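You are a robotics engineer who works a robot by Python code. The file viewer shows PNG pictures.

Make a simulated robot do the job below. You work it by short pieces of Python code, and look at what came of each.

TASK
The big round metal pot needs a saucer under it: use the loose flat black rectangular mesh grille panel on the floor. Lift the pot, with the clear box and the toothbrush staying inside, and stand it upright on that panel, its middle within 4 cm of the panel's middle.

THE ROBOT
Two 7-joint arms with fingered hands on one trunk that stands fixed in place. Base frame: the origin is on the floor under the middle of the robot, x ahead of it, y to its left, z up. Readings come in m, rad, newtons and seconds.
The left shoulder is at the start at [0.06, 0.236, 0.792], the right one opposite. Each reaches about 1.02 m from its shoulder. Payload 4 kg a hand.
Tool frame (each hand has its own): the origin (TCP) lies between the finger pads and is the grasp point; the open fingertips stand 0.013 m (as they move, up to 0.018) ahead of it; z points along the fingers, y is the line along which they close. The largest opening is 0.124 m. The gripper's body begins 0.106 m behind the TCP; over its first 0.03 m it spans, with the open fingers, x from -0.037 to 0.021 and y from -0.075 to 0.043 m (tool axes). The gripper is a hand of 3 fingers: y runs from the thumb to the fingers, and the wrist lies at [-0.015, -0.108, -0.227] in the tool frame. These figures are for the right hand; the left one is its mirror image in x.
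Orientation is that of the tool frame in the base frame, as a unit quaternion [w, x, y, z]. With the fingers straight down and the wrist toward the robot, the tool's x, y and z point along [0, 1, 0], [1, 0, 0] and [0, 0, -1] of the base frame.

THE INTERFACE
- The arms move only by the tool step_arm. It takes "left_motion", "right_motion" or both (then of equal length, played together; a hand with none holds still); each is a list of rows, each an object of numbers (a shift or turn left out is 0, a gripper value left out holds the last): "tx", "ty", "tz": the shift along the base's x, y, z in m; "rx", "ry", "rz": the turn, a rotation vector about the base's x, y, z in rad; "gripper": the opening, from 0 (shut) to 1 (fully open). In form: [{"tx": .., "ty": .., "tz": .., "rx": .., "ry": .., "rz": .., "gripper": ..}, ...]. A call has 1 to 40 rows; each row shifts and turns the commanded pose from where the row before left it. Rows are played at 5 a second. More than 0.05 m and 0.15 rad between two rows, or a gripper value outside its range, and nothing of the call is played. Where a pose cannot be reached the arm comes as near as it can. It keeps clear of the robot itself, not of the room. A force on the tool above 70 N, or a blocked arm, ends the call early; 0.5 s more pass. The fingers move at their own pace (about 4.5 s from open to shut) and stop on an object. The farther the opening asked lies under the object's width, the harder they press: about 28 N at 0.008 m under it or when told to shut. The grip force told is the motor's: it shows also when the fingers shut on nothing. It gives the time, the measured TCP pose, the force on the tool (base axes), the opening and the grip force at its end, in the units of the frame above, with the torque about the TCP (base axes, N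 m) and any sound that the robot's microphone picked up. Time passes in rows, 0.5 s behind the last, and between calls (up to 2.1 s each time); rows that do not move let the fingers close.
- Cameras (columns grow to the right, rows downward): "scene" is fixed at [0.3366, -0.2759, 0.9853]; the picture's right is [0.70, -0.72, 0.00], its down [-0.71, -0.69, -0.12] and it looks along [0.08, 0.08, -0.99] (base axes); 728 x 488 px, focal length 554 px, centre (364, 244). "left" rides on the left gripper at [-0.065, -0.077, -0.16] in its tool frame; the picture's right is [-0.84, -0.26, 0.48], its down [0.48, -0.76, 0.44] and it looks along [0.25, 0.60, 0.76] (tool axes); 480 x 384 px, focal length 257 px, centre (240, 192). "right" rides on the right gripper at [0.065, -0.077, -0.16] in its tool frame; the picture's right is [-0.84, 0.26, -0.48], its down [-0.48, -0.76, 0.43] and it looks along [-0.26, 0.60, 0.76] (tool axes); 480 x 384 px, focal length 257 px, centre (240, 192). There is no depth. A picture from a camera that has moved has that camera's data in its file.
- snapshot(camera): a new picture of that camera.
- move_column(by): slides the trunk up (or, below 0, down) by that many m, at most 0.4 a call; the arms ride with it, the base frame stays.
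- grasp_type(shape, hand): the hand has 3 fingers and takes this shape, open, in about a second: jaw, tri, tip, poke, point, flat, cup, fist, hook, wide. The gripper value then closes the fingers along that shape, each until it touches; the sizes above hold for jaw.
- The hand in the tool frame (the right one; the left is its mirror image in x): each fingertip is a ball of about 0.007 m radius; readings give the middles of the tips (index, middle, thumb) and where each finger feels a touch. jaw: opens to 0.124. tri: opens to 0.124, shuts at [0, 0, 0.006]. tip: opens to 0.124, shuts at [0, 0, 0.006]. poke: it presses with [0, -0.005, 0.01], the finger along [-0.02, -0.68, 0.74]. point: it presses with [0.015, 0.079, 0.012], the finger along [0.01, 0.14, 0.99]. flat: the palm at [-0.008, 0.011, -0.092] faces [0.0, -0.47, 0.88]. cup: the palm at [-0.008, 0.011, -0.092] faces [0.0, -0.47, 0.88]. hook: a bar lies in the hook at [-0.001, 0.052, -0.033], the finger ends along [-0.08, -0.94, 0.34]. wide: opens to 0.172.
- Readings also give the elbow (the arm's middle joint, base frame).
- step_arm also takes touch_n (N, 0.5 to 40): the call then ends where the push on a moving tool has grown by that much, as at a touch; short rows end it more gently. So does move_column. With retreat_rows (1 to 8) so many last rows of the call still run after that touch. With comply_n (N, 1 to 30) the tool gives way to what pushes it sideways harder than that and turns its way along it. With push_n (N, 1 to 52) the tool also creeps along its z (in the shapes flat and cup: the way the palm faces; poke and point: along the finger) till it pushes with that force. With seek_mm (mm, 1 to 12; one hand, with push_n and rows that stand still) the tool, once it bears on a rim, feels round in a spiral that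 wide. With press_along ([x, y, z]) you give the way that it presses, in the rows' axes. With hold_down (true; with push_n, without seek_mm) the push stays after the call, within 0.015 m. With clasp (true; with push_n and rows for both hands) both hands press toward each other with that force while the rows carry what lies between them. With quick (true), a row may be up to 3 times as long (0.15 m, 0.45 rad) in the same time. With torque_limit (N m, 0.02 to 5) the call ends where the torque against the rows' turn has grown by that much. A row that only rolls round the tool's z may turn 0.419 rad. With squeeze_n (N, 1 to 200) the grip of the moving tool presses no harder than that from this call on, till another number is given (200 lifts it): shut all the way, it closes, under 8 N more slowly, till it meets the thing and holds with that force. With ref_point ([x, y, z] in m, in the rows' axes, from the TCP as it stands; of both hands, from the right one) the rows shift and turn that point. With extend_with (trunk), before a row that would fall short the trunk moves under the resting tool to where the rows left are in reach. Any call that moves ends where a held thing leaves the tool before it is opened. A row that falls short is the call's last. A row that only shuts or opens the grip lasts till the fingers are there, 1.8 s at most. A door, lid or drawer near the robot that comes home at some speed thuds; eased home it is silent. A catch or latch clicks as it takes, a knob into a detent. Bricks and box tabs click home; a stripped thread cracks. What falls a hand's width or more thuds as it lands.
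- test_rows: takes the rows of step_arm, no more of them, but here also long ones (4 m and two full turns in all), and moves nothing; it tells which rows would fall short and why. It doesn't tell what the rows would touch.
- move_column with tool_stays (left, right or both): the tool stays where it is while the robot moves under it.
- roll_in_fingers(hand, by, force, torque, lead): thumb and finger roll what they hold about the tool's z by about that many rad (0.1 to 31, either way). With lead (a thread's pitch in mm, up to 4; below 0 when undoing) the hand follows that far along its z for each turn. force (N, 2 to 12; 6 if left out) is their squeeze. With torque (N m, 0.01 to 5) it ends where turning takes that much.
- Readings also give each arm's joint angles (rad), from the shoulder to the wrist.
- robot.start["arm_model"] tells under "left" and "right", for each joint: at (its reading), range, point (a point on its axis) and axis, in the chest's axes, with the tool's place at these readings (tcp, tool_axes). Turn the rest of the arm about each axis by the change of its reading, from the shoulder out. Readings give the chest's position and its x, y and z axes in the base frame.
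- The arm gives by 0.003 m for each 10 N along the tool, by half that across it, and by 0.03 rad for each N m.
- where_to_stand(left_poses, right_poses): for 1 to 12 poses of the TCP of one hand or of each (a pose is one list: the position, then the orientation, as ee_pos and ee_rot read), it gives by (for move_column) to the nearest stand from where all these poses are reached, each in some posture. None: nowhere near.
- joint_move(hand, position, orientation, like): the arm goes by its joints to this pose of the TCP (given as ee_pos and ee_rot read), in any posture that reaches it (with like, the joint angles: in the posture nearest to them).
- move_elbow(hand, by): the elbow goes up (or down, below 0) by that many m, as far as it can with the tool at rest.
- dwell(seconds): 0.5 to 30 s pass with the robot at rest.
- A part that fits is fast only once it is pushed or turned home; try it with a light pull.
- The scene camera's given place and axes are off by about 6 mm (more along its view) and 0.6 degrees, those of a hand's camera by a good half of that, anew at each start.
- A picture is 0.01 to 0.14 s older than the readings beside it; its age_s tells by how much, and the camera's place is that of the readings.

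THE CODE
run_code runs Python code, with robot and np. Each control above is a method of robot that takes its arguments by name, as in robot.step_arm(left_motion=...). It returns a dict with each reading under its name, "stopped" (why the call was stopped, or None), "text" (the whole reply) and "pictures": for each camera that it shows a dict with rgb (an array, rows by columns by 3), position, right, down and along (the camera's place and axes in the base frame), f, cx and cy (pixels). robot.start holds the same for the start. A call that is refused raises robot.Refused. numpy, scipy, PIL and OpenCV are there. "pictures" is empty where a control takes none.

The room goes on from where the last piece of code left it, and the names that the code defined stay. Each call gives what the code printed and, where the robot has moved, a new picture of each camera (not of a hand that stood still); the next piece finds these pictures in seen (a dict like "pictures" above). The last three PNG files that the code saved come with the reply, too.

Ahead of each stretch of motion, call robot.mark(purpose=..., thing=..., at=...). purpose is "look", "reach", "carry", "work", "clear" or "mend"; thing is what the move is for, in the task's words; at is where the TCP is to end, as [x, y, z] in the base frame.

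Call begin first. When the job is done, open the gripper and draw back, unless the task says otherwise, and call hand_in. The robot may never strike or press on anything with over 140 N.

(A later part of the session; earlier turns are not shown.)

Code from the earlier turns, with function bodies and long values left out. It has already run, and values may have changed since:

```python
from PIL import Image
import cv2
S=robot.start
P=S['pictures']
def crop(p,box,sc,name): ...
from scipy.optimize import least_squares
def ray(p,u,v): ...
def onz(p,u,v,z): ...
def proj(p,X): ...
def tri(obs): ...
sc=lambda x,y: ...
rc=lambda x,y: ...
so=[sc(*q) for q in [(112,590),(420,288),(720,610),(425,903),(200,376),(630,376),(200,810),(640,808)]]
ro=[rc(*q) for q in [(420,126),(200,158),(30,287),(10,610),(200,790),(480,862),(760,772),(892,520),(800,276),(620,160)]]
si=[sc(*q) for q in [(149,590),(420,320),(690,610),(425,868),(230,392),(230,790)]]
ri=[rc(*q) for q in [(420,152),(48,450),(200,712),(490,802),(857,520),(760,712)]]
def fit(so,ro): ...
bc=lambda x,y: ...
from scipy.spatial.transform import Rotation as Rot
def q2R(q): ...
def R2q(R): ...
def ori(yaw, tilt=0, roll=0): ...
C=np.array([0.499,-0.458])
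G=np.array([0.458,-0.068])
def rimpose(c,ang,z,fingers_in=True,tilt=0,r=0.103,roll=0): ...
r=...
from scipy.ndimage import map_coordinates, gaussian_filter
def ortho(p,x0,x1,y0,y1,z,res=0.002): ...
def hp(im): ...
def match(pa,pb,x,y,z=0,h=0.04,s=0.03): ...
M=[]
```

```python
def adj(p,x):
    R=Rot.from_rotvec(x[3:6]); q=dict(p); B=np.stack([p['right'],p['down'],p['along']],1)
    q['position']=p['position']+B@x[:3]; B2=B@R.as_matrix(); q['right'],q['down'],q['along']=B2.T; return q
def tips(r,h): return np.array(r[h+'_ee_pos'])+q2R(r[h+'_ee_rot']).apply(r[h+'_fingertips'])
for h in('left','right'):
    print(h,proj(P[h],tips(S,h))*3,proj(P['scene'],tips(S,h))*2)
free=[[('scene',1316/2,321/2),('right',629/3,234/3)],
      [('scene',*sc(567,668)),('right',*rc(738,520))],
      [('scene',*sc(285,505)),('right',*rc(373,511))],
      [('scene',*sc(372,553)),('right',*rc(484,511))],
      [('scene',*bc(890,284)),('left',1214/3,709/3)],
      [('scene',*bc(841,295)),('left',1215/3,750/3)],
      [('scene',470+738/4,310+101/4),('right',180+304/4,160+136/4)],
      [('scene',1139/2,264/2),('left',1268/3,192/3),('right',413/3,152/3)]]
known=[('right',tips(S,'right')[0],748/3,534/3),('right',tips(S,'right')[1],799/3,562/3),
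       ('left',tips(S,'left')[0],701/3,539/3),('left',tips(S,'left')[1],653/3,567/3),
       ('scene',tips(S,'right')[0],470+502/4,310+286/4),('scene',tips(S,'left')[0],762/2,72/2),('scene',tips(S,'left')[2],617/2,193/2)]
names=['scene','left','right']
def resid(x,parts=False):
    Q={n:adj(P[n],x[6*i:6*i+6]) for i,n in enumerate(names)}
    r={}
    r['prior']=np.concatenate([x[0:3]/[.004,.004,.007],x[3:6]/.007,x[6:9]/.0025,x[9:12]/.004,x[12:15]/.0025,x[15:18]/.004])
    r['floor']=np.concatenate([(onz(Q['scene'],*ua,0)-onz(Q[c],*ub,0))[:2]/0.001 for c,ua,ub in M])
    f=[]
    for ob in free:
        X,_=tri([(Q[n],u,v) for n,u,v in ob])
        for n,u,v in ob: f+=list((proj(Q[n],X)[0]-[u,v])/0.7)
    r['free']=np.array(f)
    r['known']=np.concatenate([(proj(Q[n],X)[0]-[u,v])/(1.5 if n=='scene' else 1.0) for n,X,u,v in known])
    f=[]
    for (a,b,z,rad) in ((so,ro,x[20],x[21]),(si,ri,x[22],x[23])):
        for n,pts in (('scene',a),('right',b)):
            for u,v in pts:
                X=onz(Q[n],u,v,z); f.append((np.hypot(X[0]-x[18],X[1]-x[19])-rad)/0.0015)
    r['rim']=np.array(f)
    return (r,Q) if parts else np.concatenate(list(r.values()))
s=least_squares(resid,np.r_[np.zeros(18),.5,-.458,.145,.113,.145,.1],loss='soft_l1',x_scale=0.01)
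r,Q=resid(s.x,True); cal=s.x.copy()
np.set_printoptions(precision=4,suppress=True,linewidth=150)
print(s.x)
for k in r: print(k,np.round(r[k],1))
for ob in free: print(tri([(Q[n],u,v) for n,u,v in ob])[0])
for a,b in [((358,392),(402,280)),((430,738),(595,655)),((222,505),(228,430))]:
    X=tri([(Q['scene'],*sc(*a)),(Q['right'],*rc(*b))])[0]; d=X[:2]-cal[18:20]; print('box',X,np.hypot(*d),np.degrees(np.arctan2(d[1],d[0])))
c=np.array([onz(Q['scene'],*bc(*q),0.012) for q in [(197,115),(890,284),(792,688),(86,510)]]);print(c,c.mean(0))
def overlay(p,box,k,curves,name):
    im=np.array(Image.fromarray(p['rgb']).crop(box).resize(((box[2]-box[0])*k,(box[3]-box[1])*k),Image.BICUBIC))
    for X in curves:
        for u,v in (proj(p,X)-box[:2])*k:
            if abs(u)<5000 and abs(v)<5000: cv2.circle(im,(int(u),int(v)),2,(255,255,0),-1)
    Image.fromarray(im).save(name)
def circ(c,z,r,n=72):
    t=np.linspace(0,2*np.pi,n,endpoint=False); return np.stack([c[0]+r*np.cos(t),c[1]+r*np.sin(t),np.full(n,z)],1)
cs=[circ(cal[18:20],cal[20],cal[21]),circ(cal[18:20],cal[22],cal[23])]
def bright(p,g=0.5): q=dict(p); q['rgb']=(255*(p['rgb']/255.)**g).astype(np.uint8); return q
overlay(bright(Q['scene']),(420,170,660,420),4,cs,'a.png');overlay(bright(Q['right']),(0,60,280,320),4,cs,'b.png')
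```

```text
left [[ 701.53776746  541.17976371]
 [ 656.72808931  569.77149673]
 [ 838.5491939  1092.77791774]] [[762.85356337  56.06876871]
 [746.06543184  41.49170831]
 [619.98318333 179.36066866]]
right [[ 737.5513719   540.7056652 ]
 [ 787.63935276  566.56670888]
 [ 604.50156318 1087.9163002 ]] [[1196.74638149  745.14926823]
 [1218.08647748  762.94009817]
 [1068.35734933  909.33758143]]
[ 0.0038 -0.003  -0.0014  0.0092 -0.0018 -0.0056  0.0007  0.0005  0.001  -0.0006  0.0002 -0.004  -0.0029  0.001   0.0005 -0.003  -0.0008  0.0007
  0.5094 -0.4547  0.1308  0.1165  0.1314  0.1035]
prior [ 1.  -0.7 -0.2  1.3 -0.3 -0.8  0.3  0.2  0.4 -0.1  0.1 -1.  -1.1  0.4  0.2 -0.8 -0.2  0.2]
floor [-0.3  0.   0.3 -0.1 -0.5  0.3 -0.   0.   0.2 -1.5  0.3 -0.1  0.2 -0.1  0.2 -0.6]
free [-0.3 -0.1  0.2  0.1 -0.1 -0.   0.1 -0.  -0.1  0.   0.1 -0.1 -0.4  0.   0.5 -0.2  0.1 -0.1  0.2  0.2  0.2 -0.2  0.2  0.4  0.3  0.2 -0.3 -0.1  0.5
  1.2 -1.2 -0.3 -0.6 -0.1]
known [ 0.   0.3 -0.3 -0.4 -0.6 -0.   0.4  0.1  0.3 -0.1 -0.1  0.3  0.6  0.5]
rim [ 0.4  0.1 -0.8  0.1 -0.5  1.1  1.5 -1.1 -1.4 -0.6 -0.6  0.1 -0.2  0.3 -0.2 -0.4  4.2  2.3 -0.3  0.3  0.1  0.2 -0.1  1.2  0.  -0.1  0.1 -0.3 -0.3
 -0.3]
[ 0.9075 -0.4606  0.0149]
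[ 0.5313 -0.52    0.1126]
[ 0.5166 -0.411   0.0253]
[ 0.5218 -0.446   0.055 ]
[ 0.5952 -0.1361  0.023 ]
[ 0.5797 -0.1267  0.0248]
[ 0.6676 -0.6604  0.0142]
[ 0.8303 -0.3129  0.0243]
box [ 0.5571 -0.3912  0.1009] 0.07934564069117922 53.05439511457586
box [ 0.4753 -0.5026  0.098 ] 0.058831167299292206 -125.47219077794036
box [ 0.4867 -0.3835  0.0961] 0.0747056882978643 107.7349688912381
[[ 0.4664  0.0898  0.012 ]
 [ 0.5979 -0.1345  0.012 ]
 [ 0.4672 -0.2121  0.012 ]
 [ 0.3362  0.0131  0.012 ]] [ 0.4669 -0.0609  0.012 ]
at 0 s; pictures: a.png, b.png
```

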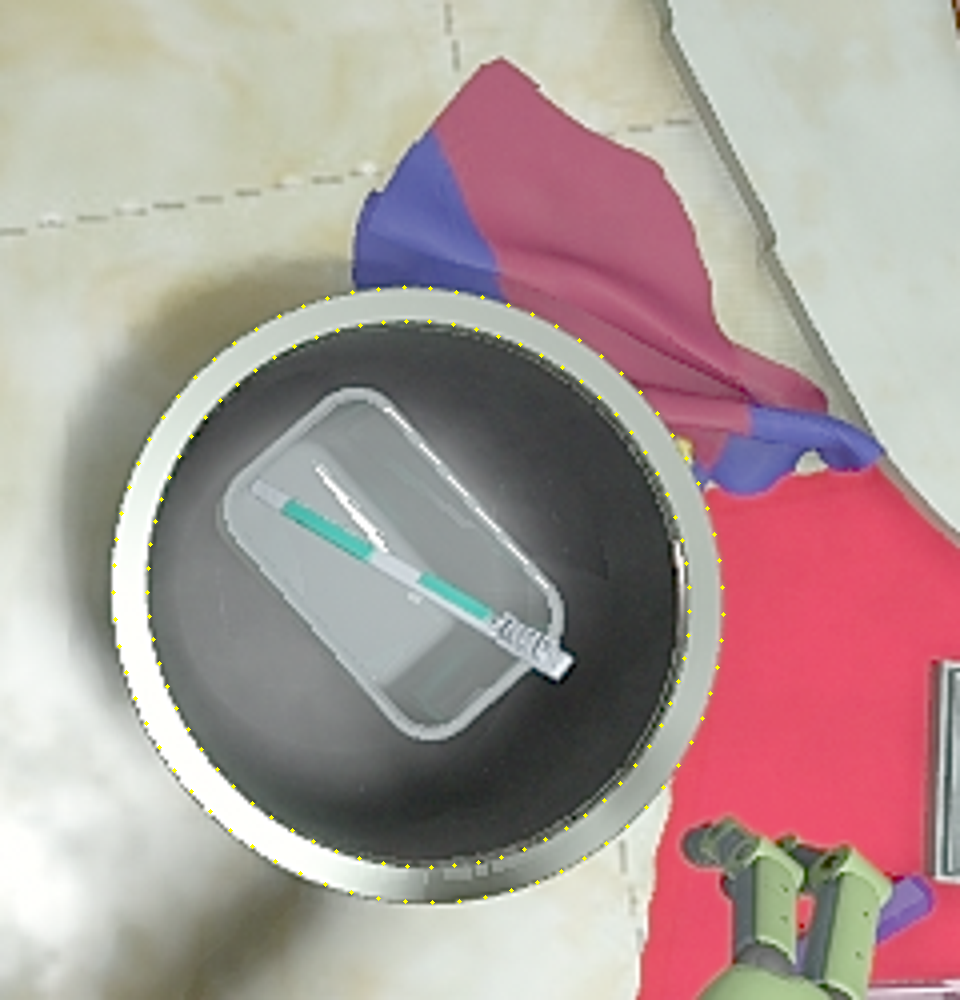

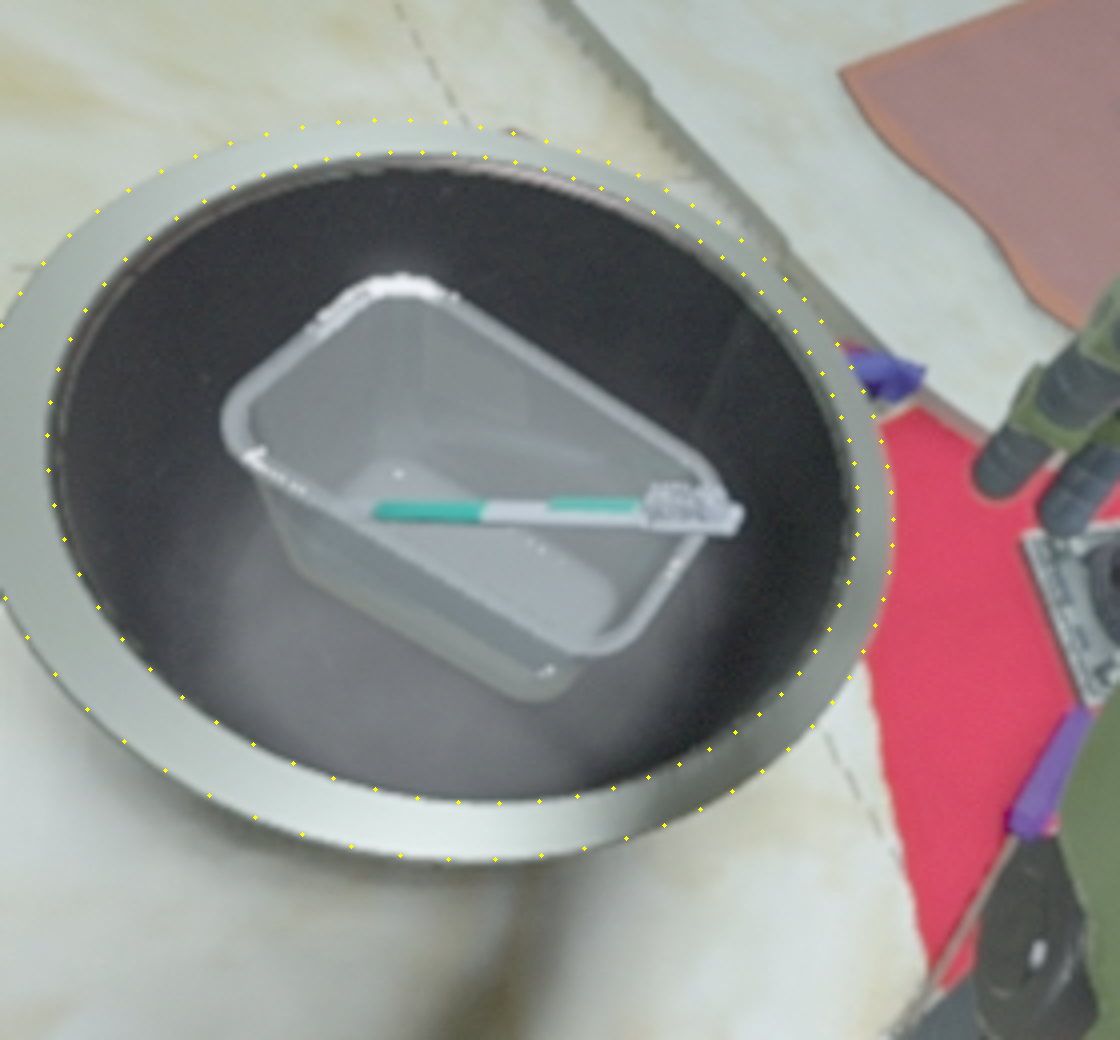

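```python
C=cal[18:20].copy(); G=np.array([0.466,-0.063])
from scipy.spatial.transform import Slerp
def pose(r,h): return np.array(r[h+'_ee_pos'],float),q2R(r[h+'_ee_rot'])
def PR(l): return np.array(l[:3]),q2R(l[3:])
def row(a,b,g=None):
    d=b[0]-a[0]; w=(b[1]*a[1].inv()).as_rotvec()
    r=dict(tx=float(d[0]),ty=float(d[1]),tz=float(d[2]),rx=float(w[0]),ry=float(w[1]),rz=float(w[2]))
    if g is not None: r['gripper']=float(g)
    return r
def longrows(ps): return [row(a,b) for a,b in zip(ps[:-1],ps[1:])]
for dz in (0.11,0.14):
  for h,angs in (('left',(80,90,100)),('right',(-100,-90,-80))):
    for a in angs:
      for tilt,roll in ((12,0),(12,15),(12,-15)):
        ps=[pose(S,h)]+[PR(rimpose(c,a,z+dz,True,tilt,roll=roll)) for c,z in ((C,0.18),(C,0.112),(C,0.18),(G,0.18),(G,0.125))]
        t=robot.test_rows(**{h+'_motion':longrows(ps)})
        print(dz,h,a,tilt,roll,t['text'][:230].replace('\n',' | '))
print(t)
```

```text
0.11 left 80 12 0 every row is in reach | left fingertips at the last pose, as now bent (base frame): [[0.464, -0.027, 0.246], [0.48, -0.03, 0.246], [0.495, 0.105, 0.22]]
0.11 left 80 12 15 every row is in reach | left fingertips at the last pose, as now bent (base frame): [[0.461, -0.026, 0.243], [0.478, -0.029, 0.248], [0.499, 0.105, 0.22]]
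0.11 left 80 12 -15 left hand would fall short: row 1, 2, 3 (row 1: joint 2 at its end (1 is at the shoulder); short by 0.009 m and 0.035 rad; another posture of the arm reaches the last pose; with extend_with the robot looks for a place from which t
0.11 left 90 12 0 every row is in reach | left fingertips at the last pose, as now bent (base frame): [[0.457, -0.028, 0.246], [0.474, -0.028, 0.246], [0.465, 0.108, 0.22]]
0.11 left 90 12 15 every row is in reach | left fingertips at the last pose, as now bent (base frame): [[0.455, -0.028, 0.243], [0.472, -0.028, 0.248], [0.47, 0.108, 0.22]]
0.11 left 90 12 -15 left hand would fall short: row 2 (row 2: joint 2 at its end (1 is at the shoulder); short by 0.017 m and 0.0 rad; another posture of the arm reaches the last pose; with extend_with the robot looks for a place from which the rows 
0.11 left 100 12 0 every row is in reach | left fingertips at the last pose, as now bent (base frame): [[0.452, -0.03, 0.246], [0.468, -0.027, 0.246], [0.436, 0.105, 0.22]]
0.11 left 100 12 15 every row is in reach | left fingertips at the last pose, as now bent (base frame): [[0.449, -0.03, 0.243], [0.466, -0.027, 0.248], [0.44, 0.106, 0.22]]
0.11 left 100 12 -15 every row is in reach | left fingertips at the last pose, as now bent (base frame): [[0.454, -0.029, 0.247], [0.47, -0.026, 0.243], [0.432, 0.105, 0.22]]
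0.11 right -100 12 0 every row is in reach | right fingertips at the last pose, as now bent (base frame): [[0.452, -0.096, 0.245], [0.468, -0.099, 0.245], [0.436, -0.231, 0.219]]
0.11 right -100 12 15 every row is in reach | right fingertips at the last pose, as now bent (base frame): [[0.454, -0.096, 0.247], [0.471, -0.099, 0.243], [0.432, -0.23, 0.22]]
0.11 right -100 12 -15 every row is in reach | right fingertips at the last pose, as now bent (base frame): [[0.45, -0.096, 0.243], [0.466, -0.098, 0.247], [0.44, -0.232, 0.22]]
0.11 right -90 12 0 every row is in reach | right fingertips at the last pose, as now bent (base frame): [[0.457, -0.098, 0.245], [0.474, -0.098, 0.245], [0.465, -0.233, 0.219]]
0.11 right -90 12 15 right hand would fall short: row 2, 3 (row 2: the arm is stretched; short by 0.053 m and 0.0 rad; another posture of the arm reaches the last pose; with extend_with the robot looks for a place from which the rows are in reach) | rig
0.11 right -90 12 -15 every row is in reach | right fingertips at the last pose, as now bent (base frame): [[0.455, -0.098, 0.243], [0.472, -0.098, 0.247], [0.47, -0.233, 0.22]]
0.11 right -80 12 0 right hand would fall short: row 2 (row 2: the arm is stretched; short by 0.02 m and 0.0 rad; another posture of the arm reaches the last pose; with extend_with the robot looks for a place from which the rows are in reach) | right f
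0.11 right -80 12 15 right hand would fall short: row 1, 2, 3 (row 1: the arm is stretched; short by 0.008 m and 0.122 rad; another posture of the arm reaches the last pose; with extend_with the robot looks for a place from which the rows are in reach
0.11 right -80 12 -15 every row is in reach | right fingertips at the last pose, as now bent (base frame): [[0.461, -0.099, 0.243], [0.478, -0.096, 0.247], [0.499, -0.23, 0.22]]
0.14 left 80 12 0 every row is in reach | left fingertips at the last pose, as now bent (base frame): [[0.464, -0.027, 0.276], [0.48, -0.03, 0.276], [0.495, 0.105, 0.25]]
0.14 left 80 12 15 every row is in reach | left fingertips at the last pose, as now bent (base frame): [[0.461, -0.026, 0.273], [0.478, -0.029, 0.278], [0.499, 0.105, 0.25]]
0.14 left 80 12 -15 left hand would fall short: row 2, 3 (row 2: joint 2 at its end (1 is at the shoulder); short by 0.062 m and 0.0 rad; another posture of the arm reaches the last pose; with extend_with the robot looks for a place from which the ro
0.14 left 90 12 0 every row is in reach | left fingertips at the last pose, as now bent (base frame): [[0.457, -0.028, 0.276], [0.474, -0.028, 0.276], [0.465, 0.108, 0.25]]
0.14 left 90 12 15 every row is in reach | left fingertips at the last pose, as now bent (base frame): [[0.455, -0.028, 0.273], [0.472, -0.028, 0.278], [0.47, 0.108, 0.25]]
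0.14 left 90 12 -15 every row is in reach | left fingertips at the last pose, as now bent (base frame): [[0.46, -0.028, 0.277], [0.477, -0.028, 0.273], [0.461, 0.108, 0.25]]
0.14 left 100 12 0 every row is in reach | left fingertips at the last pose, as now bent (base frame): [[0.452, -0.03, 0.276], [0.468, -0.027, 0.276], [0.436, 0.105, 0.25]]
0.14 left 100 12 15 every row is in reach | left fingertips at the last pose, as now bent (base frame): [[0.449, -0.03, 0.273], [0.466, -0.027, 0.278], [0.44, 0.106, 0.25]]
0.14 left 100 12 -15 every row is in reach | left fingertips at the last pose, as now bent (base frame): [[0.454, -0.029, 0.277], [0.47, -0.026, 0.273], [0.432, 0.105, 0.25]]
0.14 right -100 12 0 every row is in reach | right fingertips at the last pose, as now bent (base frame): [[0.452, -0.096, 0.275], [0.468, -0.099, 0.275], [0.436, -0.231, 0.249]]
0.14 right -100 12 15 every row is in reach | right fingertips at the last pose, as now bent (base frame): [[0.454, -0.096, 0.277], [0.471, -0.099, 0.273], [0.432, -0.23, 0.25]]
0.14 right -100 12 -15 every row is in reach | right fingertips at the last pose, as now bent (base frame): [[0.45, -0.096, 0.273], [0.466, -0.098, 0.277], [0.44, -0.232, 0.25]]
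0.14 right -90 12 0 every row is in reach | right fingertips at the last pose, as now bent (base frame): [[0.457, -0.098, 0.275], [0.474, -0.098, 0.275], [0.465, -0.233, 0.249]]
0.14 right -90 12 15 right hand would fall short: row 2 (row 2: the arm is stretched; short by 0.021 m and 0.0 rad; another posture of the arm reaches the last pose; with extend_with the robot looks for a place from which the rows are in reach) | right 
0.14 right -90 12 -15 every row is in reach | right fingertips at the last pose, as now bent (base frame): [[0.455, -0.098, 0.273], [0.472, -0.098, 0.277], [0.47, -0.233, 0.25]]
0.14 right -80 12 0 every row is in reach | right fingertips at the last pose, as now bent (base frame): [[0.464, -0.099, 0.275], [0.48, -0.096, 0.275], [0.495, -0.231, 0.249]]
0.14 right -80 12 15 right hand would fall short: row 2, 3 (row 2: the arm is stretched; short by 0.066 m and 0.017 rad; another posture of the arm reaches the last pose; with extend_with the robot looks for a place from which the rows are in reach) | r
0.14 right -80 12 -15 every row is in reach | right fingertips at the last pose, as now bent (base frame): [[0.461, -0.099, 0.273], [0.478, -0.096, 0.277], [0.499, -0.23, 0.25]]
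{'stopped': None, 'text': 'every row is in reach\nright fingertips at the last pose, as now bent (base frame): [[0.461, -0.099, 0.273], [0.478, -0.096, 0.277], [0.499, -0.23, 0.25]]', 'every row is in reach': '', 'right fingertips at the last pose, as now bent (base frame)': [[0.461, -0.099, 0.273], [0.478, -0.096, 0.277], [0.499, -0.23, 0.25]], 'pictures': {}}
at 0 s; pictures: scene
```

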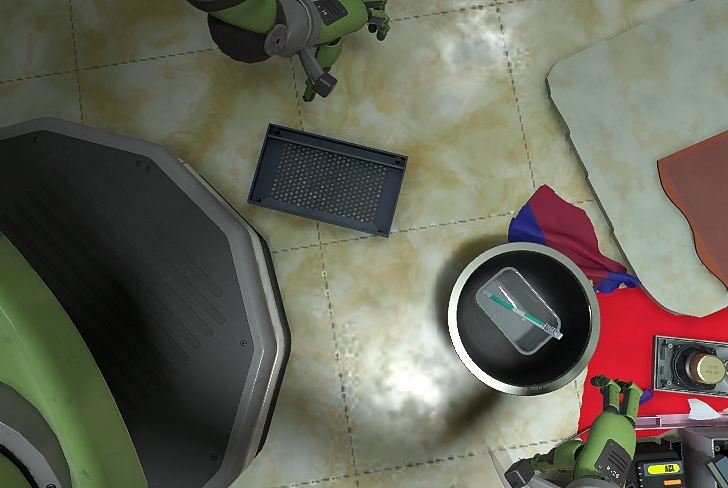

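```python
def ease(n):
    t=np.linspace(0,1,n+1); v=np.minimum(1,np.minimum((t[:-1]+t[1:])/2,1-(t[:-1]+t[1:])/2)/0.22)
    return np.r_[0,np.cumsum(v)/v.sum()]
def line(a,b,n,g=None):
    w=(b[1]*a[1].inv()).as_rotvec()
    ps=[(a[0]+(b[0]-a[0])*s,Rot.from_rotvec(w*s)*a[1]) for s in ease(n)]
    return [row(p,q,g) for p,q in zip(ps[:-1],ps[1:])]
AL,AR=82,-98
def LP(c,z,r=0.104): return PR(rimpose(c,AL,z,True,12,r,5))
def RP(c,z,r=0.104): return PR(rimpose(c,AR,z,True,12,r,-5))
DZ=0.115
way=((C,0.165),(C,0.112),(C,0.18),(G,0.18),(G,0.12))
t=robot.test_rows(left_motion=longrows([pose(S,'left')]+[LP(c,z+DZ) for c,z in way]),right_motion=longrows([pose(S,'right')]+[RP(c,z+DZ) for c,z in way]))
print(t['text'])
lm=line(pose(S,'left'),LP(C,0.165+DZ,0.108),18,0.33); rm=line(pose(S,'right'),RP(C,0.165+DZ,0.108),18,0.33)
t2=robot.test_rows(left_motion=lm,right_motion=rm); print(t2['text'])
if t['text'].startswith('every') and t2['text'].startswith('every'):
    robot.mark(purpose='reach',thing='big round metal pot',at=[float(v) for v in RP(C,0.112)[0]])
    r=robot.step_arm(left_motion=lm,right_motion=rm); print(r['text'])
    ok=r['stopped'] is None and all(np.linalg.norm(pose(r,h)[0]-f(C,0.165+DZ,0.108)[0])<0.008 for h,f in (('left',LP),('right',RP)))
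    if ok:
        r=robot.move_column(by=-DZ); print(r['text'])
```

```text
every row is in reach
left fingertips at the last pose, as now bent (base frame): [[0.462, -0.026, 0.245], [0.478, -0.028, 0.246], [0.491, 0.107, 0.22]]
right fingertips at the last pose, as now bent (base frame): [[0.452, -0.097, 0.244], [0.469, -0.1, 0.246], [0.443, -0.233, 0.219]]
every row is in reach
left fingertips at the last pose, as now bent (base frame): [[0.505, -0.414, 0.29], [0.522, -0.416, 0.291], [0.534, -0.281, 0.264]]
right fingertips at the last pose, as now bent (base frame): [[0.495, -0.493, 0.289], [0.511, -0.495, 0.291], [0.486, -0.628, 0.264]]
clock: 5.0
left_ee_pos: [0.5246, -0.3472, 0.2809]
left_ee_rot: [0.107, 0.991, -0.073, 0.037]
left_wrist_force: [-0.1, 0.7, 0.6]
left_ft_torque: [0.01, 0.02, 0.01]
left_gripper_width: 0.0411
left_grasp_force: 0.0
left_shape: jaw
left_fingertips: [[-0.0079, 0.0266, 0.0049], [0.0097, 0.0277, 0.0052], [0.0005, -0.0298, 0.0082]]
left_joint angles: [-0.073, 1.997, 0.941, 0.976, -1.068, 0.419, -0.997]
left_elbow: [0.4095, 0.1162, 0.6366]
right_ee_pos: [0.4946, -0.5624, 0.2806]
right_ee_rot: [0.051, 0.065, 0.991, 0.101]
right_wrist_force: [0.0, 0.5, 0.6]
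right_ft_torque: [0.0, 0.01, 0.02]
right_gripper_width: 0.0414
right_grasp_force: 0.1
right_shape: jaw
right_fingertips: [[0.0079, 0.0278, 0.0045], [-0.0095, 0.0274, 0.005], [-0.0002, -0.0283, 0.0082]]
right_joint angles: [0.833, 1.239, -0.199, 1.084, -2.487, -1.236, 0.358]
right_elbow: [0.3146, -0.5433, 0.7795]
left joints allow a turn about the tool's z of: [0.524, -0.175]
right joints allow a turn about the tool's z of: [3.142, -3.665]
trunk travel left (down, up): [-0.155, 0.435]
chest position: [0.0017, -0.0015, 0.7911]
chest axes: [[1.0, 0.0, -0.0024], [0.0, 1.0, 0.002], [0.0024, -0.002, 1.0]]
clock: 6.9
left_ee_pos: [0.5256, -0.3472, 0.1659]
left_ee_rot: [0.108, 0.991, -0.073, 0.037]
left_wrist_force: [0.0, -1.3, 0.4]
left_ft_torque: [0.0, 0.01, 0.01]
left_gripper_width: 0.0411
left_grasp_force: 0.1
left_shape: jaw
left_fingertips: [[-0.0079, 0.0266, 0.0049], [0.0097, 0.0277, 0.0052], [0.0005, -0.0298, 0.0082]]
left_joint angles: [-0.077, 1.99, 0.932, 0.977, -1.051, 0.412, -1.002]
left_elbow: [0.4092, 0.1181, 0.5228]
right_ee_pos: [0.493, -0.563, 0.1671]
right_ee_rot: [0.051, 0.065, 0.991, 0.101]
right_wrist_force: [0.5, 0.0, -0.2]
right_ft_torque: [-0.02, 0.02, 0.01]
right_gripper_width: 0.0414
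right_grasp_force: 0.0
right_shape: jaw
right_fingertips: [[0.0079, 0.0278, 0.0045], [-0.0095, 0.0274, 0.005], [-0.0002, -0.0283, 0.0082]]
right_joint angles: [0.834, 1.237, -0.197, 1.084, -2.489, -1.236, 0.358]
right_elbow: [0.314, -0.5436, 0.6635]
trunk travel left (down, up): [-0.04, 0.55]
chest position: [0.0009, -0.0011, 0.6757]
chest axes: [[1.0, 0.0, -0.0024], [0.0, 1.0, 0.002], [0.0024, -0.002, 1.0]]
at 7 s; pictures: scene, right, left
```

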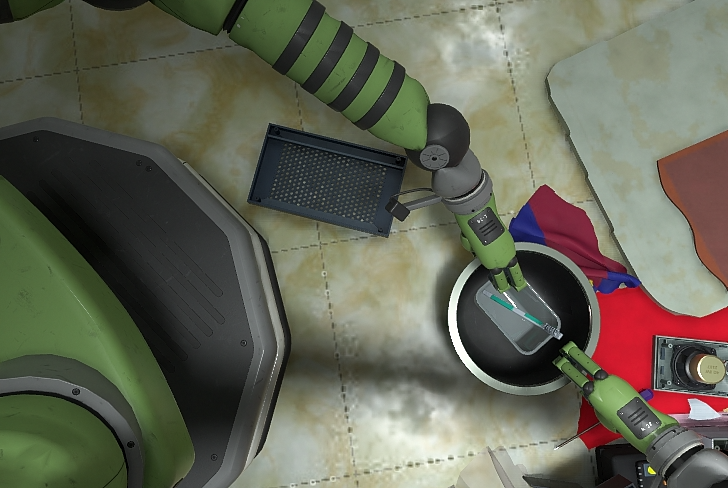

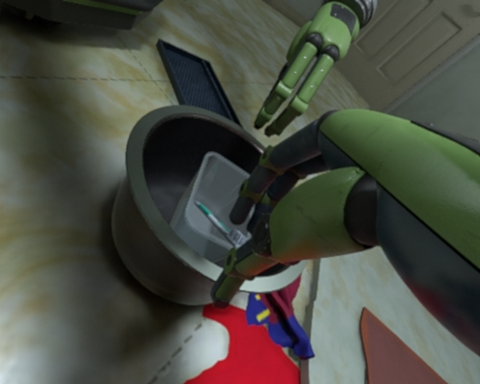

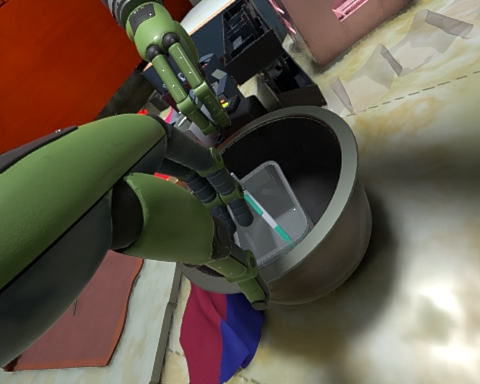

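```python
def calp(seen): return {n:adj(seen[n],cal[6*i:6*i+6]) for i,n in enumerate(names) if n in seen}
Q1=calp(seen); r1=r
T=[tips(r,'left'),tips(r,'right')]
pc=np.array([onz(Q['scene'],*bc(*q),0.02) for q in [(197,115),(890,284),(792,688),(86,510)]])
overlay(bright(Q1['right'],.6),(90,20,350,330),4,cs+T+[pc],'a.png');overlay(bright(Q1['left'],.6),(160,80,400,330),4,cs+T,'b.png')
overlay(bright(Q1['scene'],.7),(420,170,660,420),4,cs+T,'c.png')
```

```text
at 7 s; pictures: a.png, b.png, c.png
```

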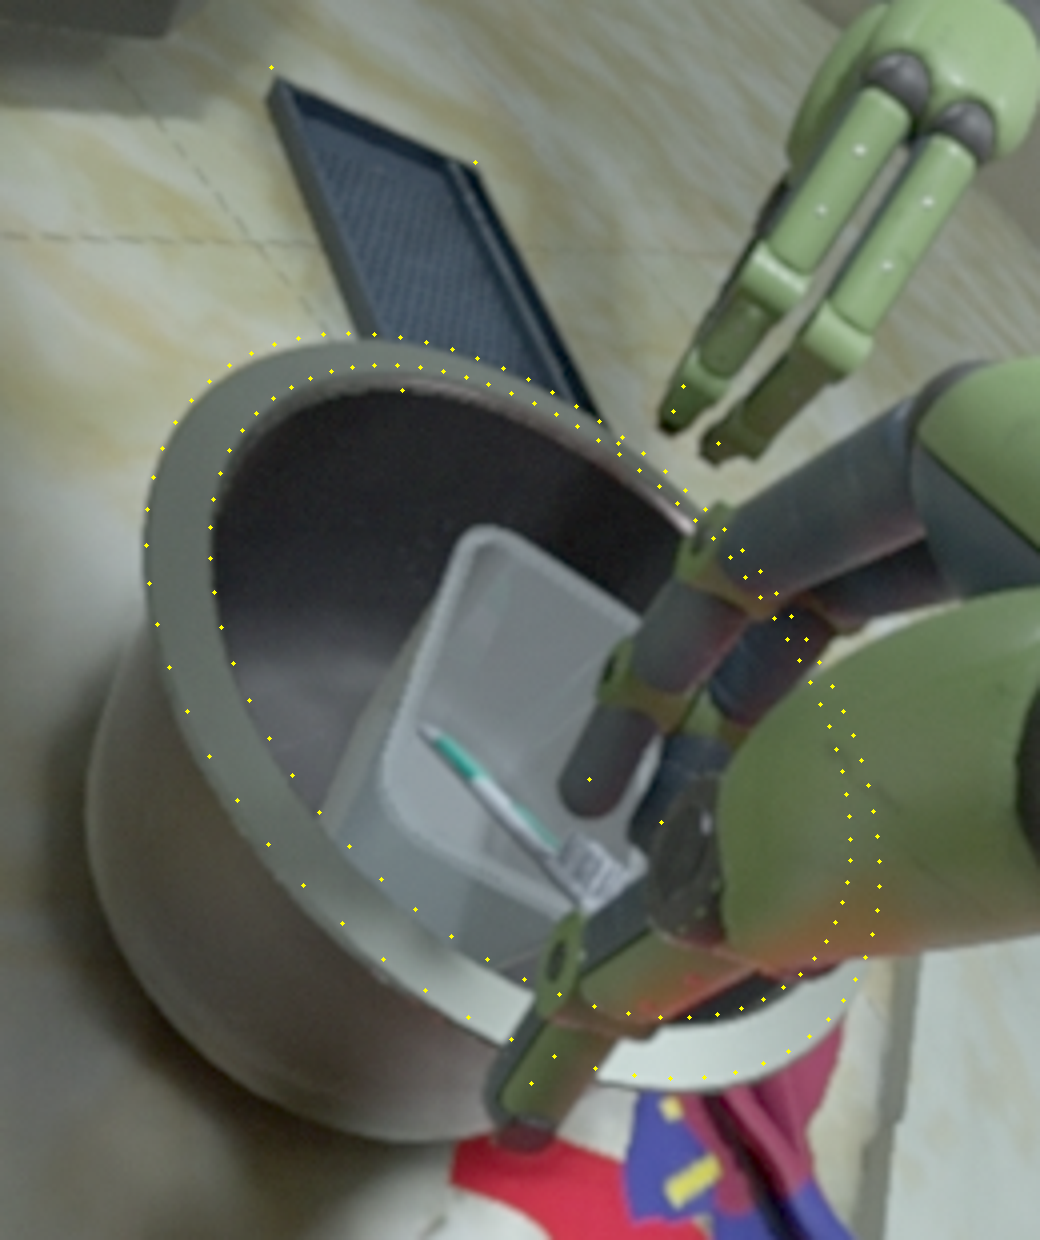

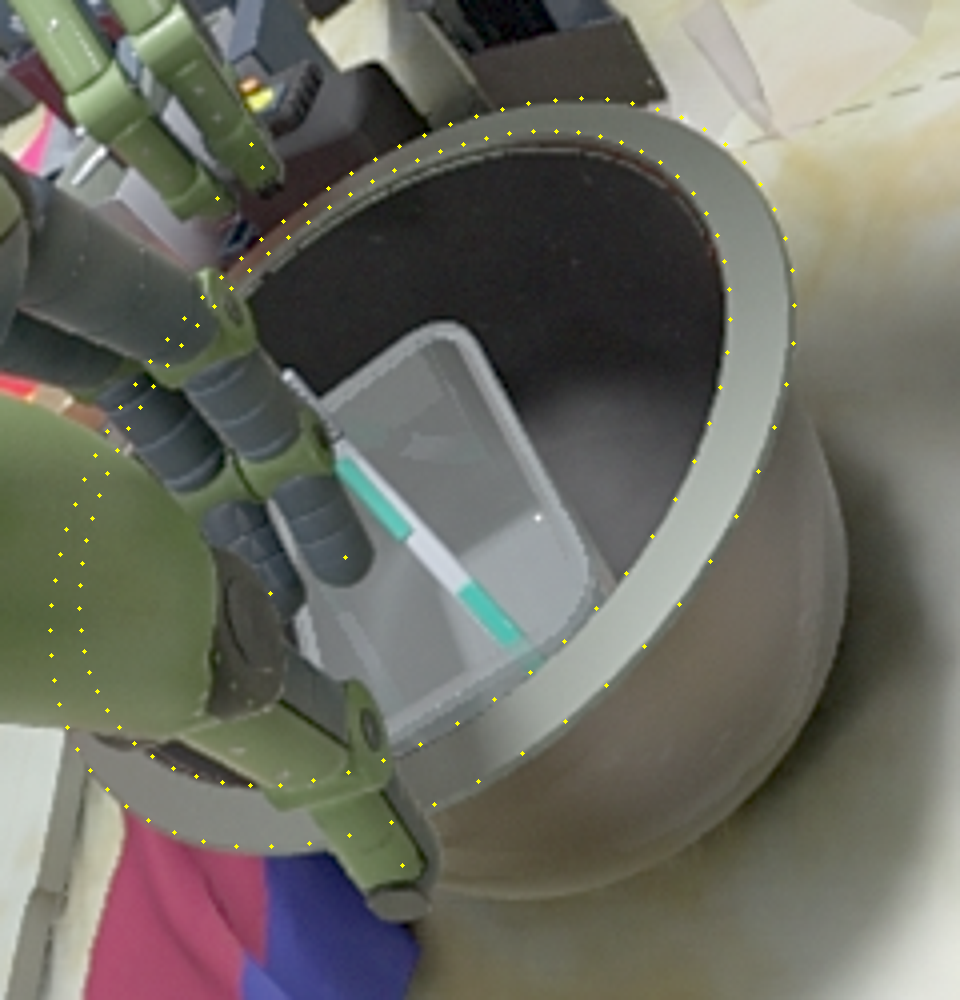

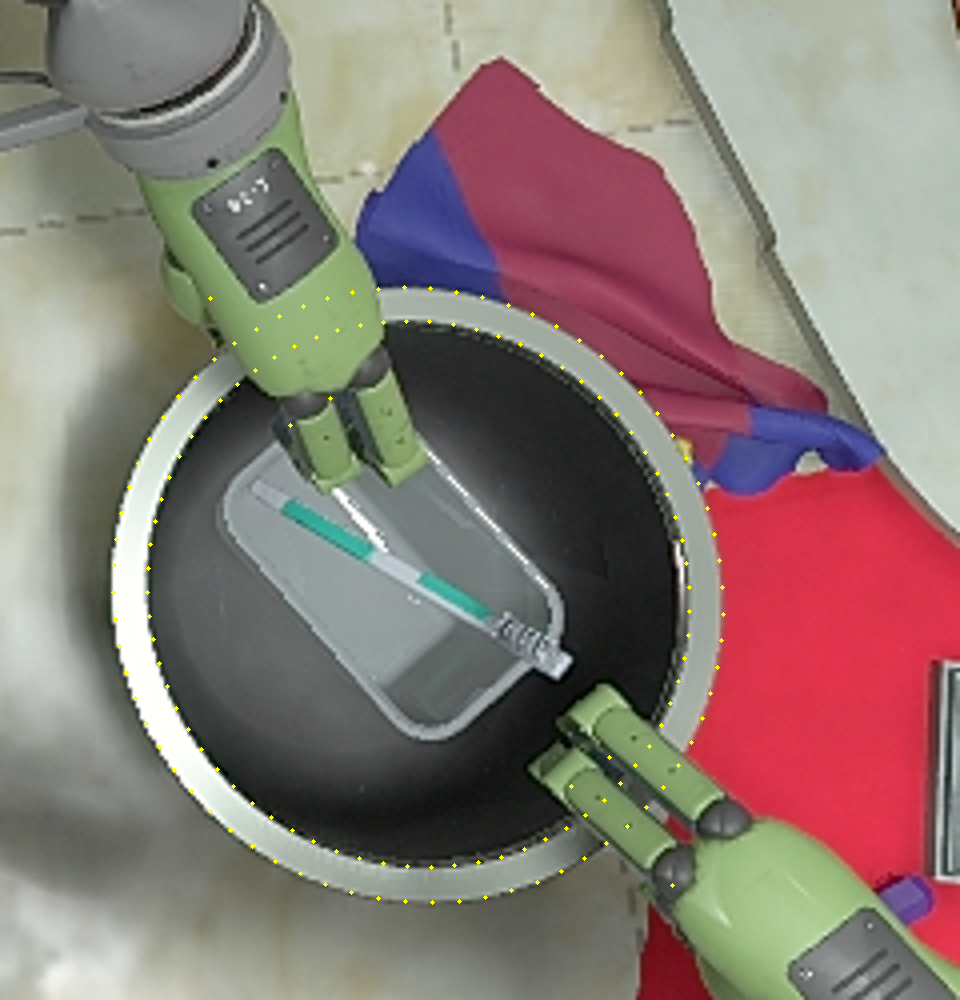

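```python
ZG=0.111
robot.mark(purpose='reach',thing='big round metal pot',at=[float(v) for v in RP(C,ZG,0.103)[0]])
def shift(r,h,p,n,g=None):
    a=pose(r,h); return line(a,(np.array(p),a[1]),n,g)
r=robot.step_arm(left_motion=shift(r,'left',LP(C,ZG,0.103)[0],6),right_motion=shift(r,'right',RP(C,ZG,0.103)[0],6),touch_n=6); print(r['text'])
if r['stopped'] is None and r['left_ee_pos'][2]<ZG+0.005 and r['right_ee_pos'][2]<ZG+0.005:
    r=robot.step_arm(left_motion=[{'gripper':0}],right_motion=[{'gripper':0}]); print(r['text'])
```

```text
clock: 9.7
left_ee_pos: [0.5224, -0.3501, 0.1218]
left_ee_rot: [0.108, 0.991, -0.073, 0.035]
left_wrist_force: [0.0, 3.0, -0.2]
left_ft_torque: [0.02, -0.02, -0.01]
left_gripper_width: 0.0423
left_grasp_force: 0.0
left_shape: jaw
left_fingertips: [[-0.0079, 0.0266, 0.0049], [0.0097, 0.0277, 0.0052], [0.0002, -0.0301, 0.0073]]
left_touch: [-, -, [-0.0011, -0.0104, -0.0117]]
left_joint angles: [-0.148, 2.058, 0.857, 0.806, -0.719, 0.396, -1.3]
left_elbow: [0.3894, 0.0866, 0.51]
right_ee_pos: [0.4943, -0.5583, 0.122]
right_ee_rot: [0.051, 0.065, 0.991, 0.101]
right_wrist_force: [-0.3, -2.2, 1.0]
right_ft_torque: [0.01, 0.0, 0.03]
right_gripper_width: 0.0425
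right_grasp_force: 0.0
right_shape: jaw
right_fingertips: [[0.0079, 0.0278, 0.0045], [-0.0095, 0.0274, 0.005], [-0.0002, -0.0296, 0.0074]]
right_touch: [-, -, [0.0042, -0.0104, -0.0123]]
right_joint angles: [0.852, 1.354, -0.199, 0.956, -2.482, -1.244, 0.363]
right_elbow: [0.3158, -0.5372, 0.6177]
left joints allow a turn about the tool's z of: [0.175, -2.269]
right joints allow a turn about the tool's z of: [3.142, -3.491]
trunk travel left (down, up): [-0.04, 0.55]
chest position: [0.0025, -0.0022, 0.6753]
chest axes: [[1.0, 0.0, -0.0023], [0.0, 1.0, 0.0021], [0.0023, -0.0021, 1.0]]
stopped in row 6 (right hand): the force on the tool changed by as much as was asked; the commanded pose now lies on the row's line, as far along as the tool got
at 10 s; pictures: scene, right, left
```

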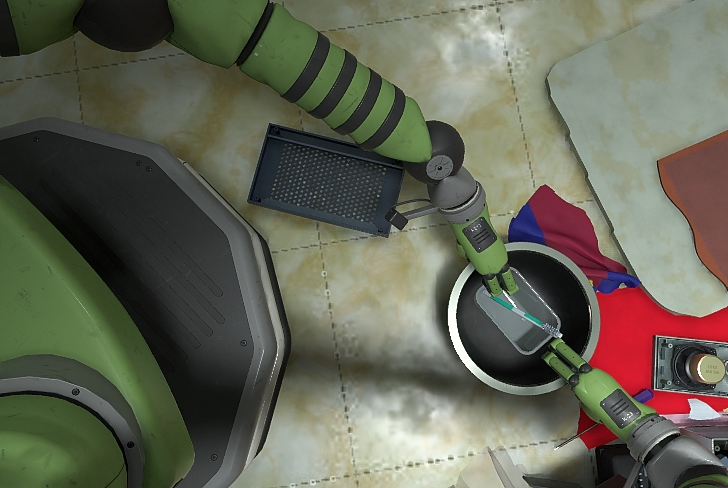

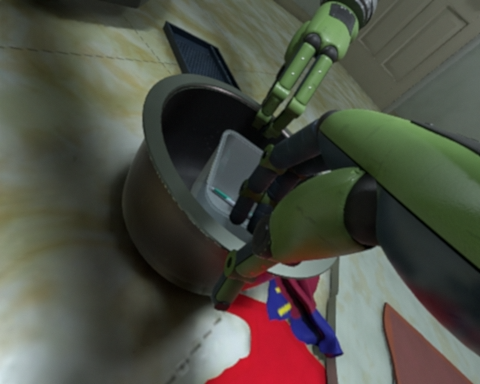

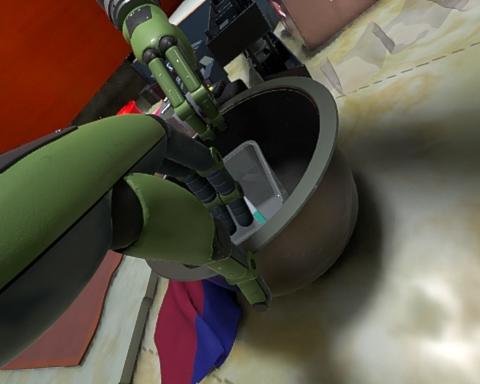

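```python
Q2=calp(seen); r2=r
T=[tips(r,'left'),tips(r,'right')]
print(r['left_touch'],r['right_touch'])
for h in ('left','right'):
    p,R=pose(r,h)
    X=p+R.apply([-0.0011,-0.0104,-0.0117] if h=='left' else [0.0042,-0.0104,-0.0123]); T.append(X[None]); print(h,X,np.linalg.norm(X[:2]-C))
    for X in tips(r,h): print('  tip',X,np.linalg.norm(X[:2]-C))
overlay(bright(Q2['right'],.6),(170,120,380,330),5,cs+T,'a.png');overlay(bright(Q2['left'],.6),(110,120,320,330),5,cs+T,'b.png')
crop(bright(P['scene'],.6),(490,370,660,488),7,'c.png')
```

```text
[None, None, [-0.0011, -0.0104, -0.0117]] [None, None, [0.0042, -0.0104, -0.0123]]
left [ 0.5223 -0.3373  0.1309] 0.11801308291568297
  tip [ 0.5108 -0.3758  0.1219] 0.07887818096098002
  tip [ 0.528  -0.3793  0.1233] 0.07758558525757603
  tip [ 0.5276 -0.3226  0.1084] 0.13324218522193304
right [ 0.4875 -0.5702  0.1315] 0.11760660242870996
  tip [ 0.4903 -0.5293  0.1227] 0.0770875891966101
  tip [ 0.5075 -0.532   0.1236] 0.07741708224014002
  tip [ 0.4918 -0.5856  0.1087] 0.13216520960598663
at 10 s; pictures: a.png, b.png, c.png
```

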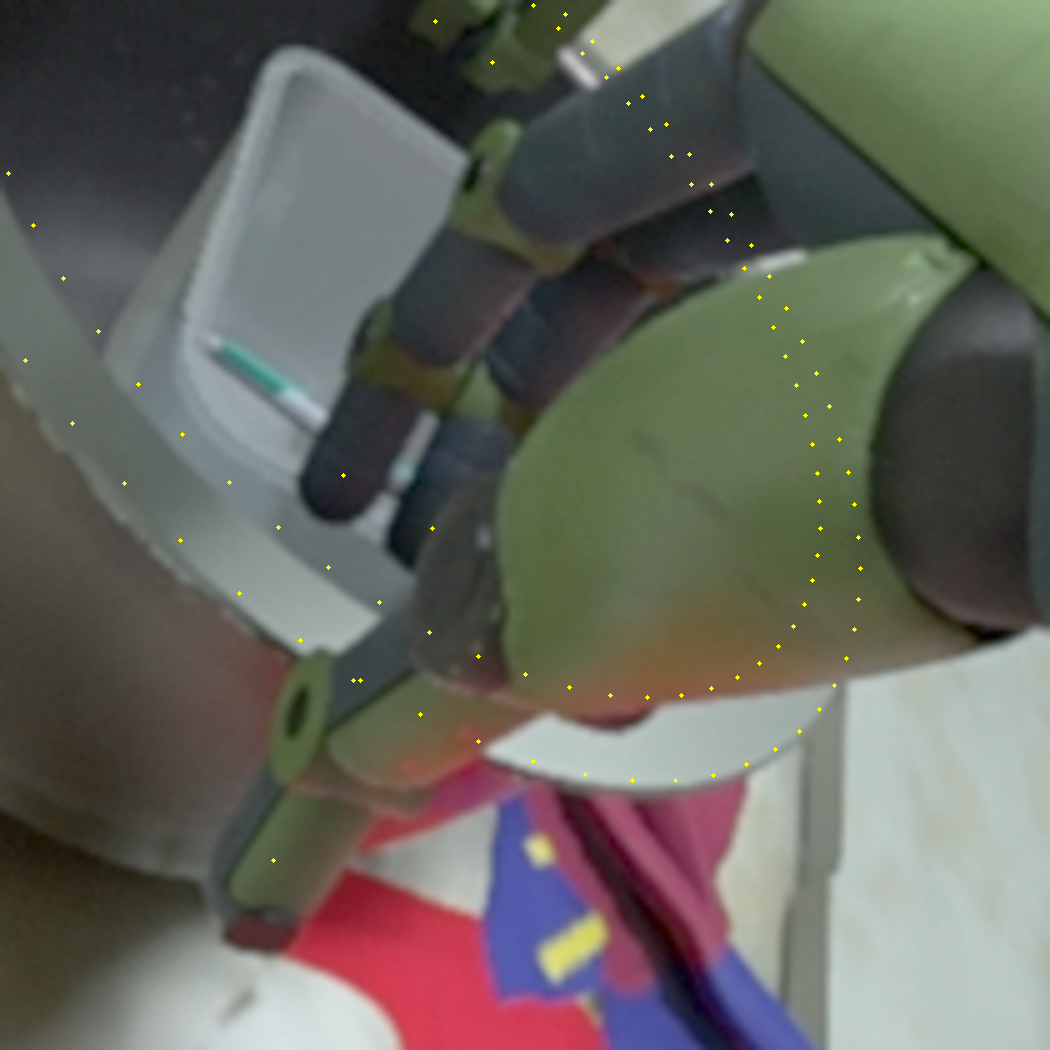

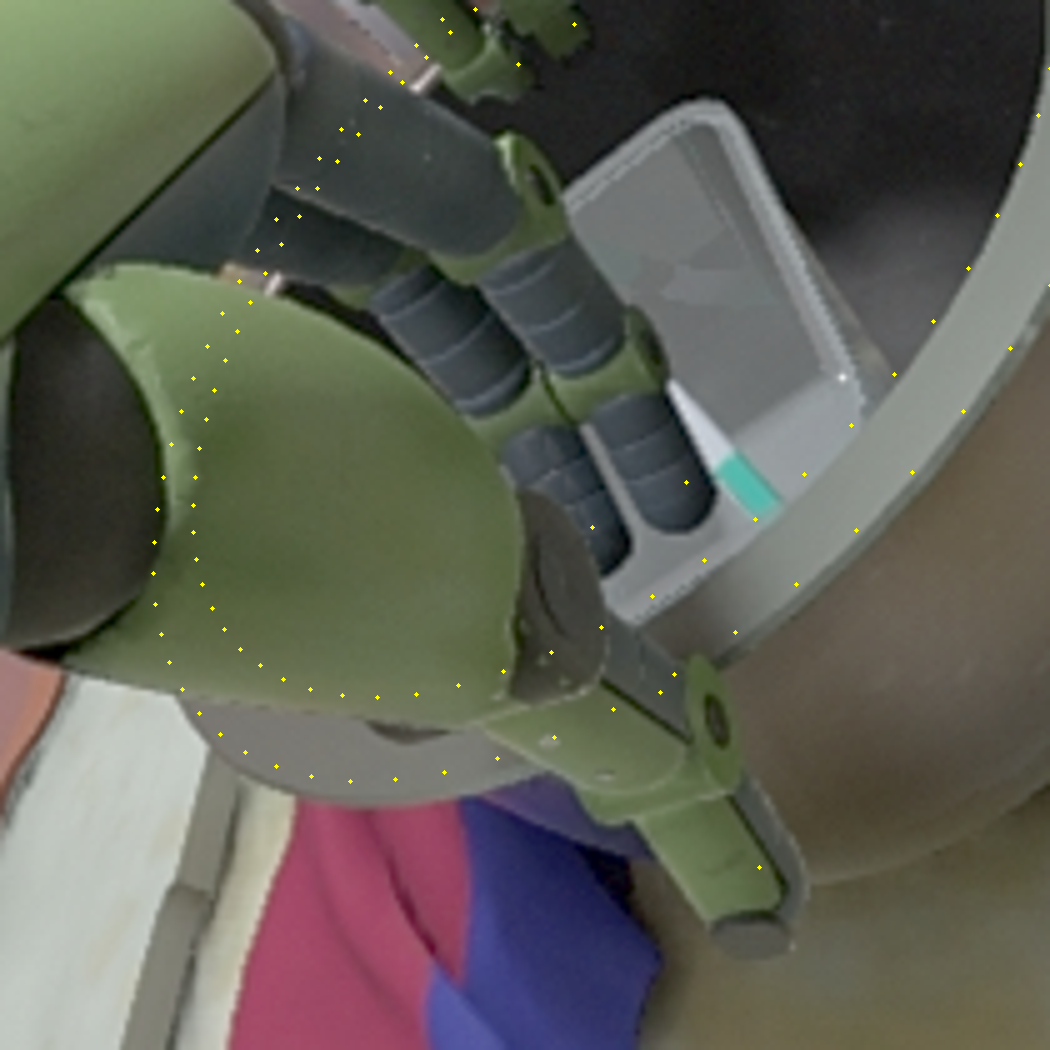

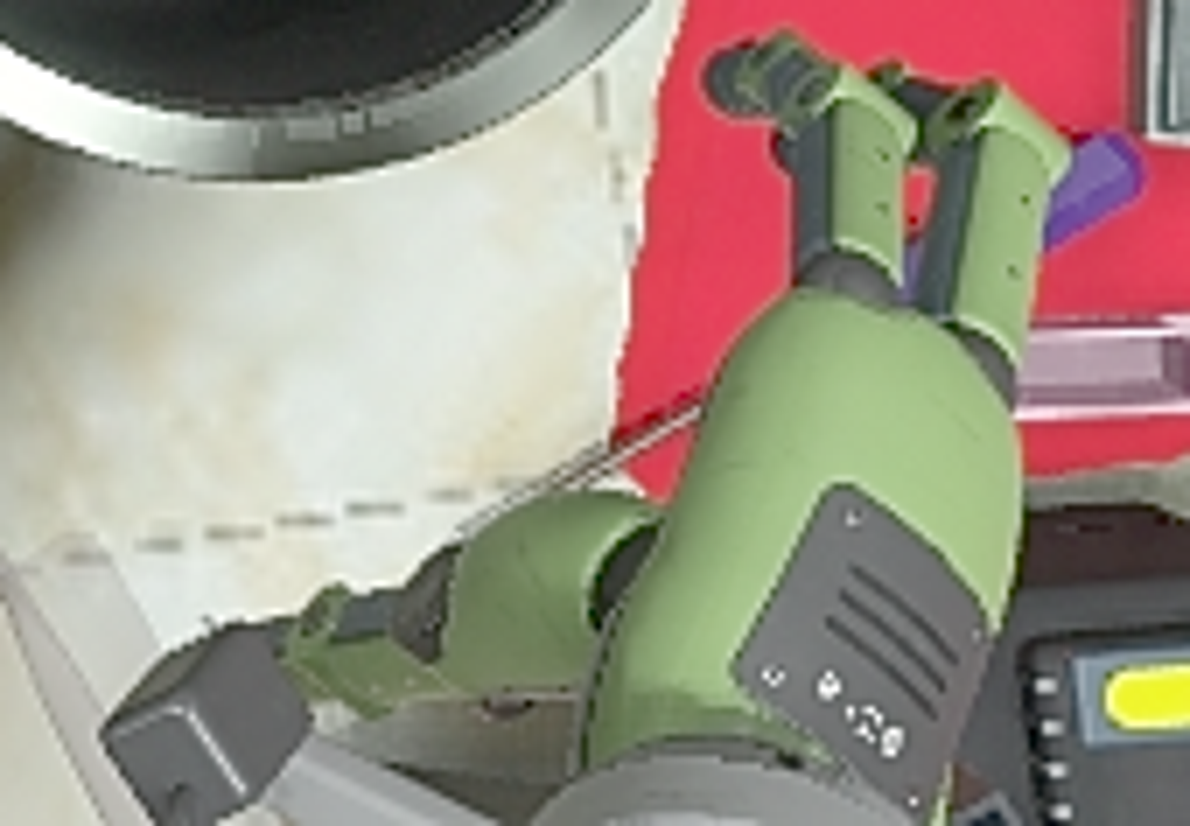

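```python
for h,box,pts in (('right',(170,120),[(355,735),(530,610),(265,900)]),('left',(110,120),[(655,745),(480,630),(755,900)])):
    p,R=pose(r,h)
    for x,y in pts:
        o,d=ray(Q2[h],box[0]+x/5,box[1]+y/5); o=R.inv().apply(o-p); d=R.inv().apply(d); X=o-d*o[0]/d[0]; W=p+R.apply(X)
        print(h,X,'r',np.linalg.norm(W[:2]-C),'z',W[2])
ZG=0.109
lm=shift(r,'left',LP(C,ZG,0.108)[0],3); rm=shift(r,'right',RP(C,ZG,0.108)[0],3)
print(robot.test_rows(left_motion=lm,right_motion=rm)['text'])
ex=[dict(tz=0.06),dict(tx=G[0]-C[0],ty=G[1]-C[1]),dict(tz=-0.055)]
print(robot.test_rows(left_motion=lm+ex,right_motion=rm+ex)['text'])
```

```text
right [ 0.     -0.0153 -0.0081] r 0.12136170967485103 z 0.1267096877914315
right [ 0.     -0.0087 -0.0453] r 0.12277577056495727 z 0.16435017473516916
right [ 0.     -0.0351  0.0058] r 0.13790551814056476 z 0.10912340063727424
left [ 0.     -0.018  -0.0154] r 0.12616179612665668 z 0.13302246280840252
left [ 0.     -0.013  -0.0514] r 0.12897791081792856 z 0.16916778363373564
left [ 0.     -0.0351  0.002 ] r 0.13920229916035348 z 0.11249592214559195
every row is in reach
left fingertips at the last pose, as now bent (base frame): [[0.513, -0.375, 0.109], [0.53, -0.377, 0.111], [0.531, -0.322, 0.096]]
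right fingertips at the last pose, as now bent (base frame): [[0.491, -0.531, 0.11], [0.508, -0.535, 0.111], [0.493, -0.587, 0.096]]
every row is in reach
left fingertips at the last pose, as now bent (base frame): [[0.47, 0.017, 0.114], [0.486, 0.015, 0.116], [0.487, 0.069, 0.101]]
right fingertips at the last pose, as now bent (base frame): [[0.448, -0.14, 0.115], [0.465, -0.143, 0.116], [0.449, -0.196, 0.101]]
at 12 s; pictures: scene
```

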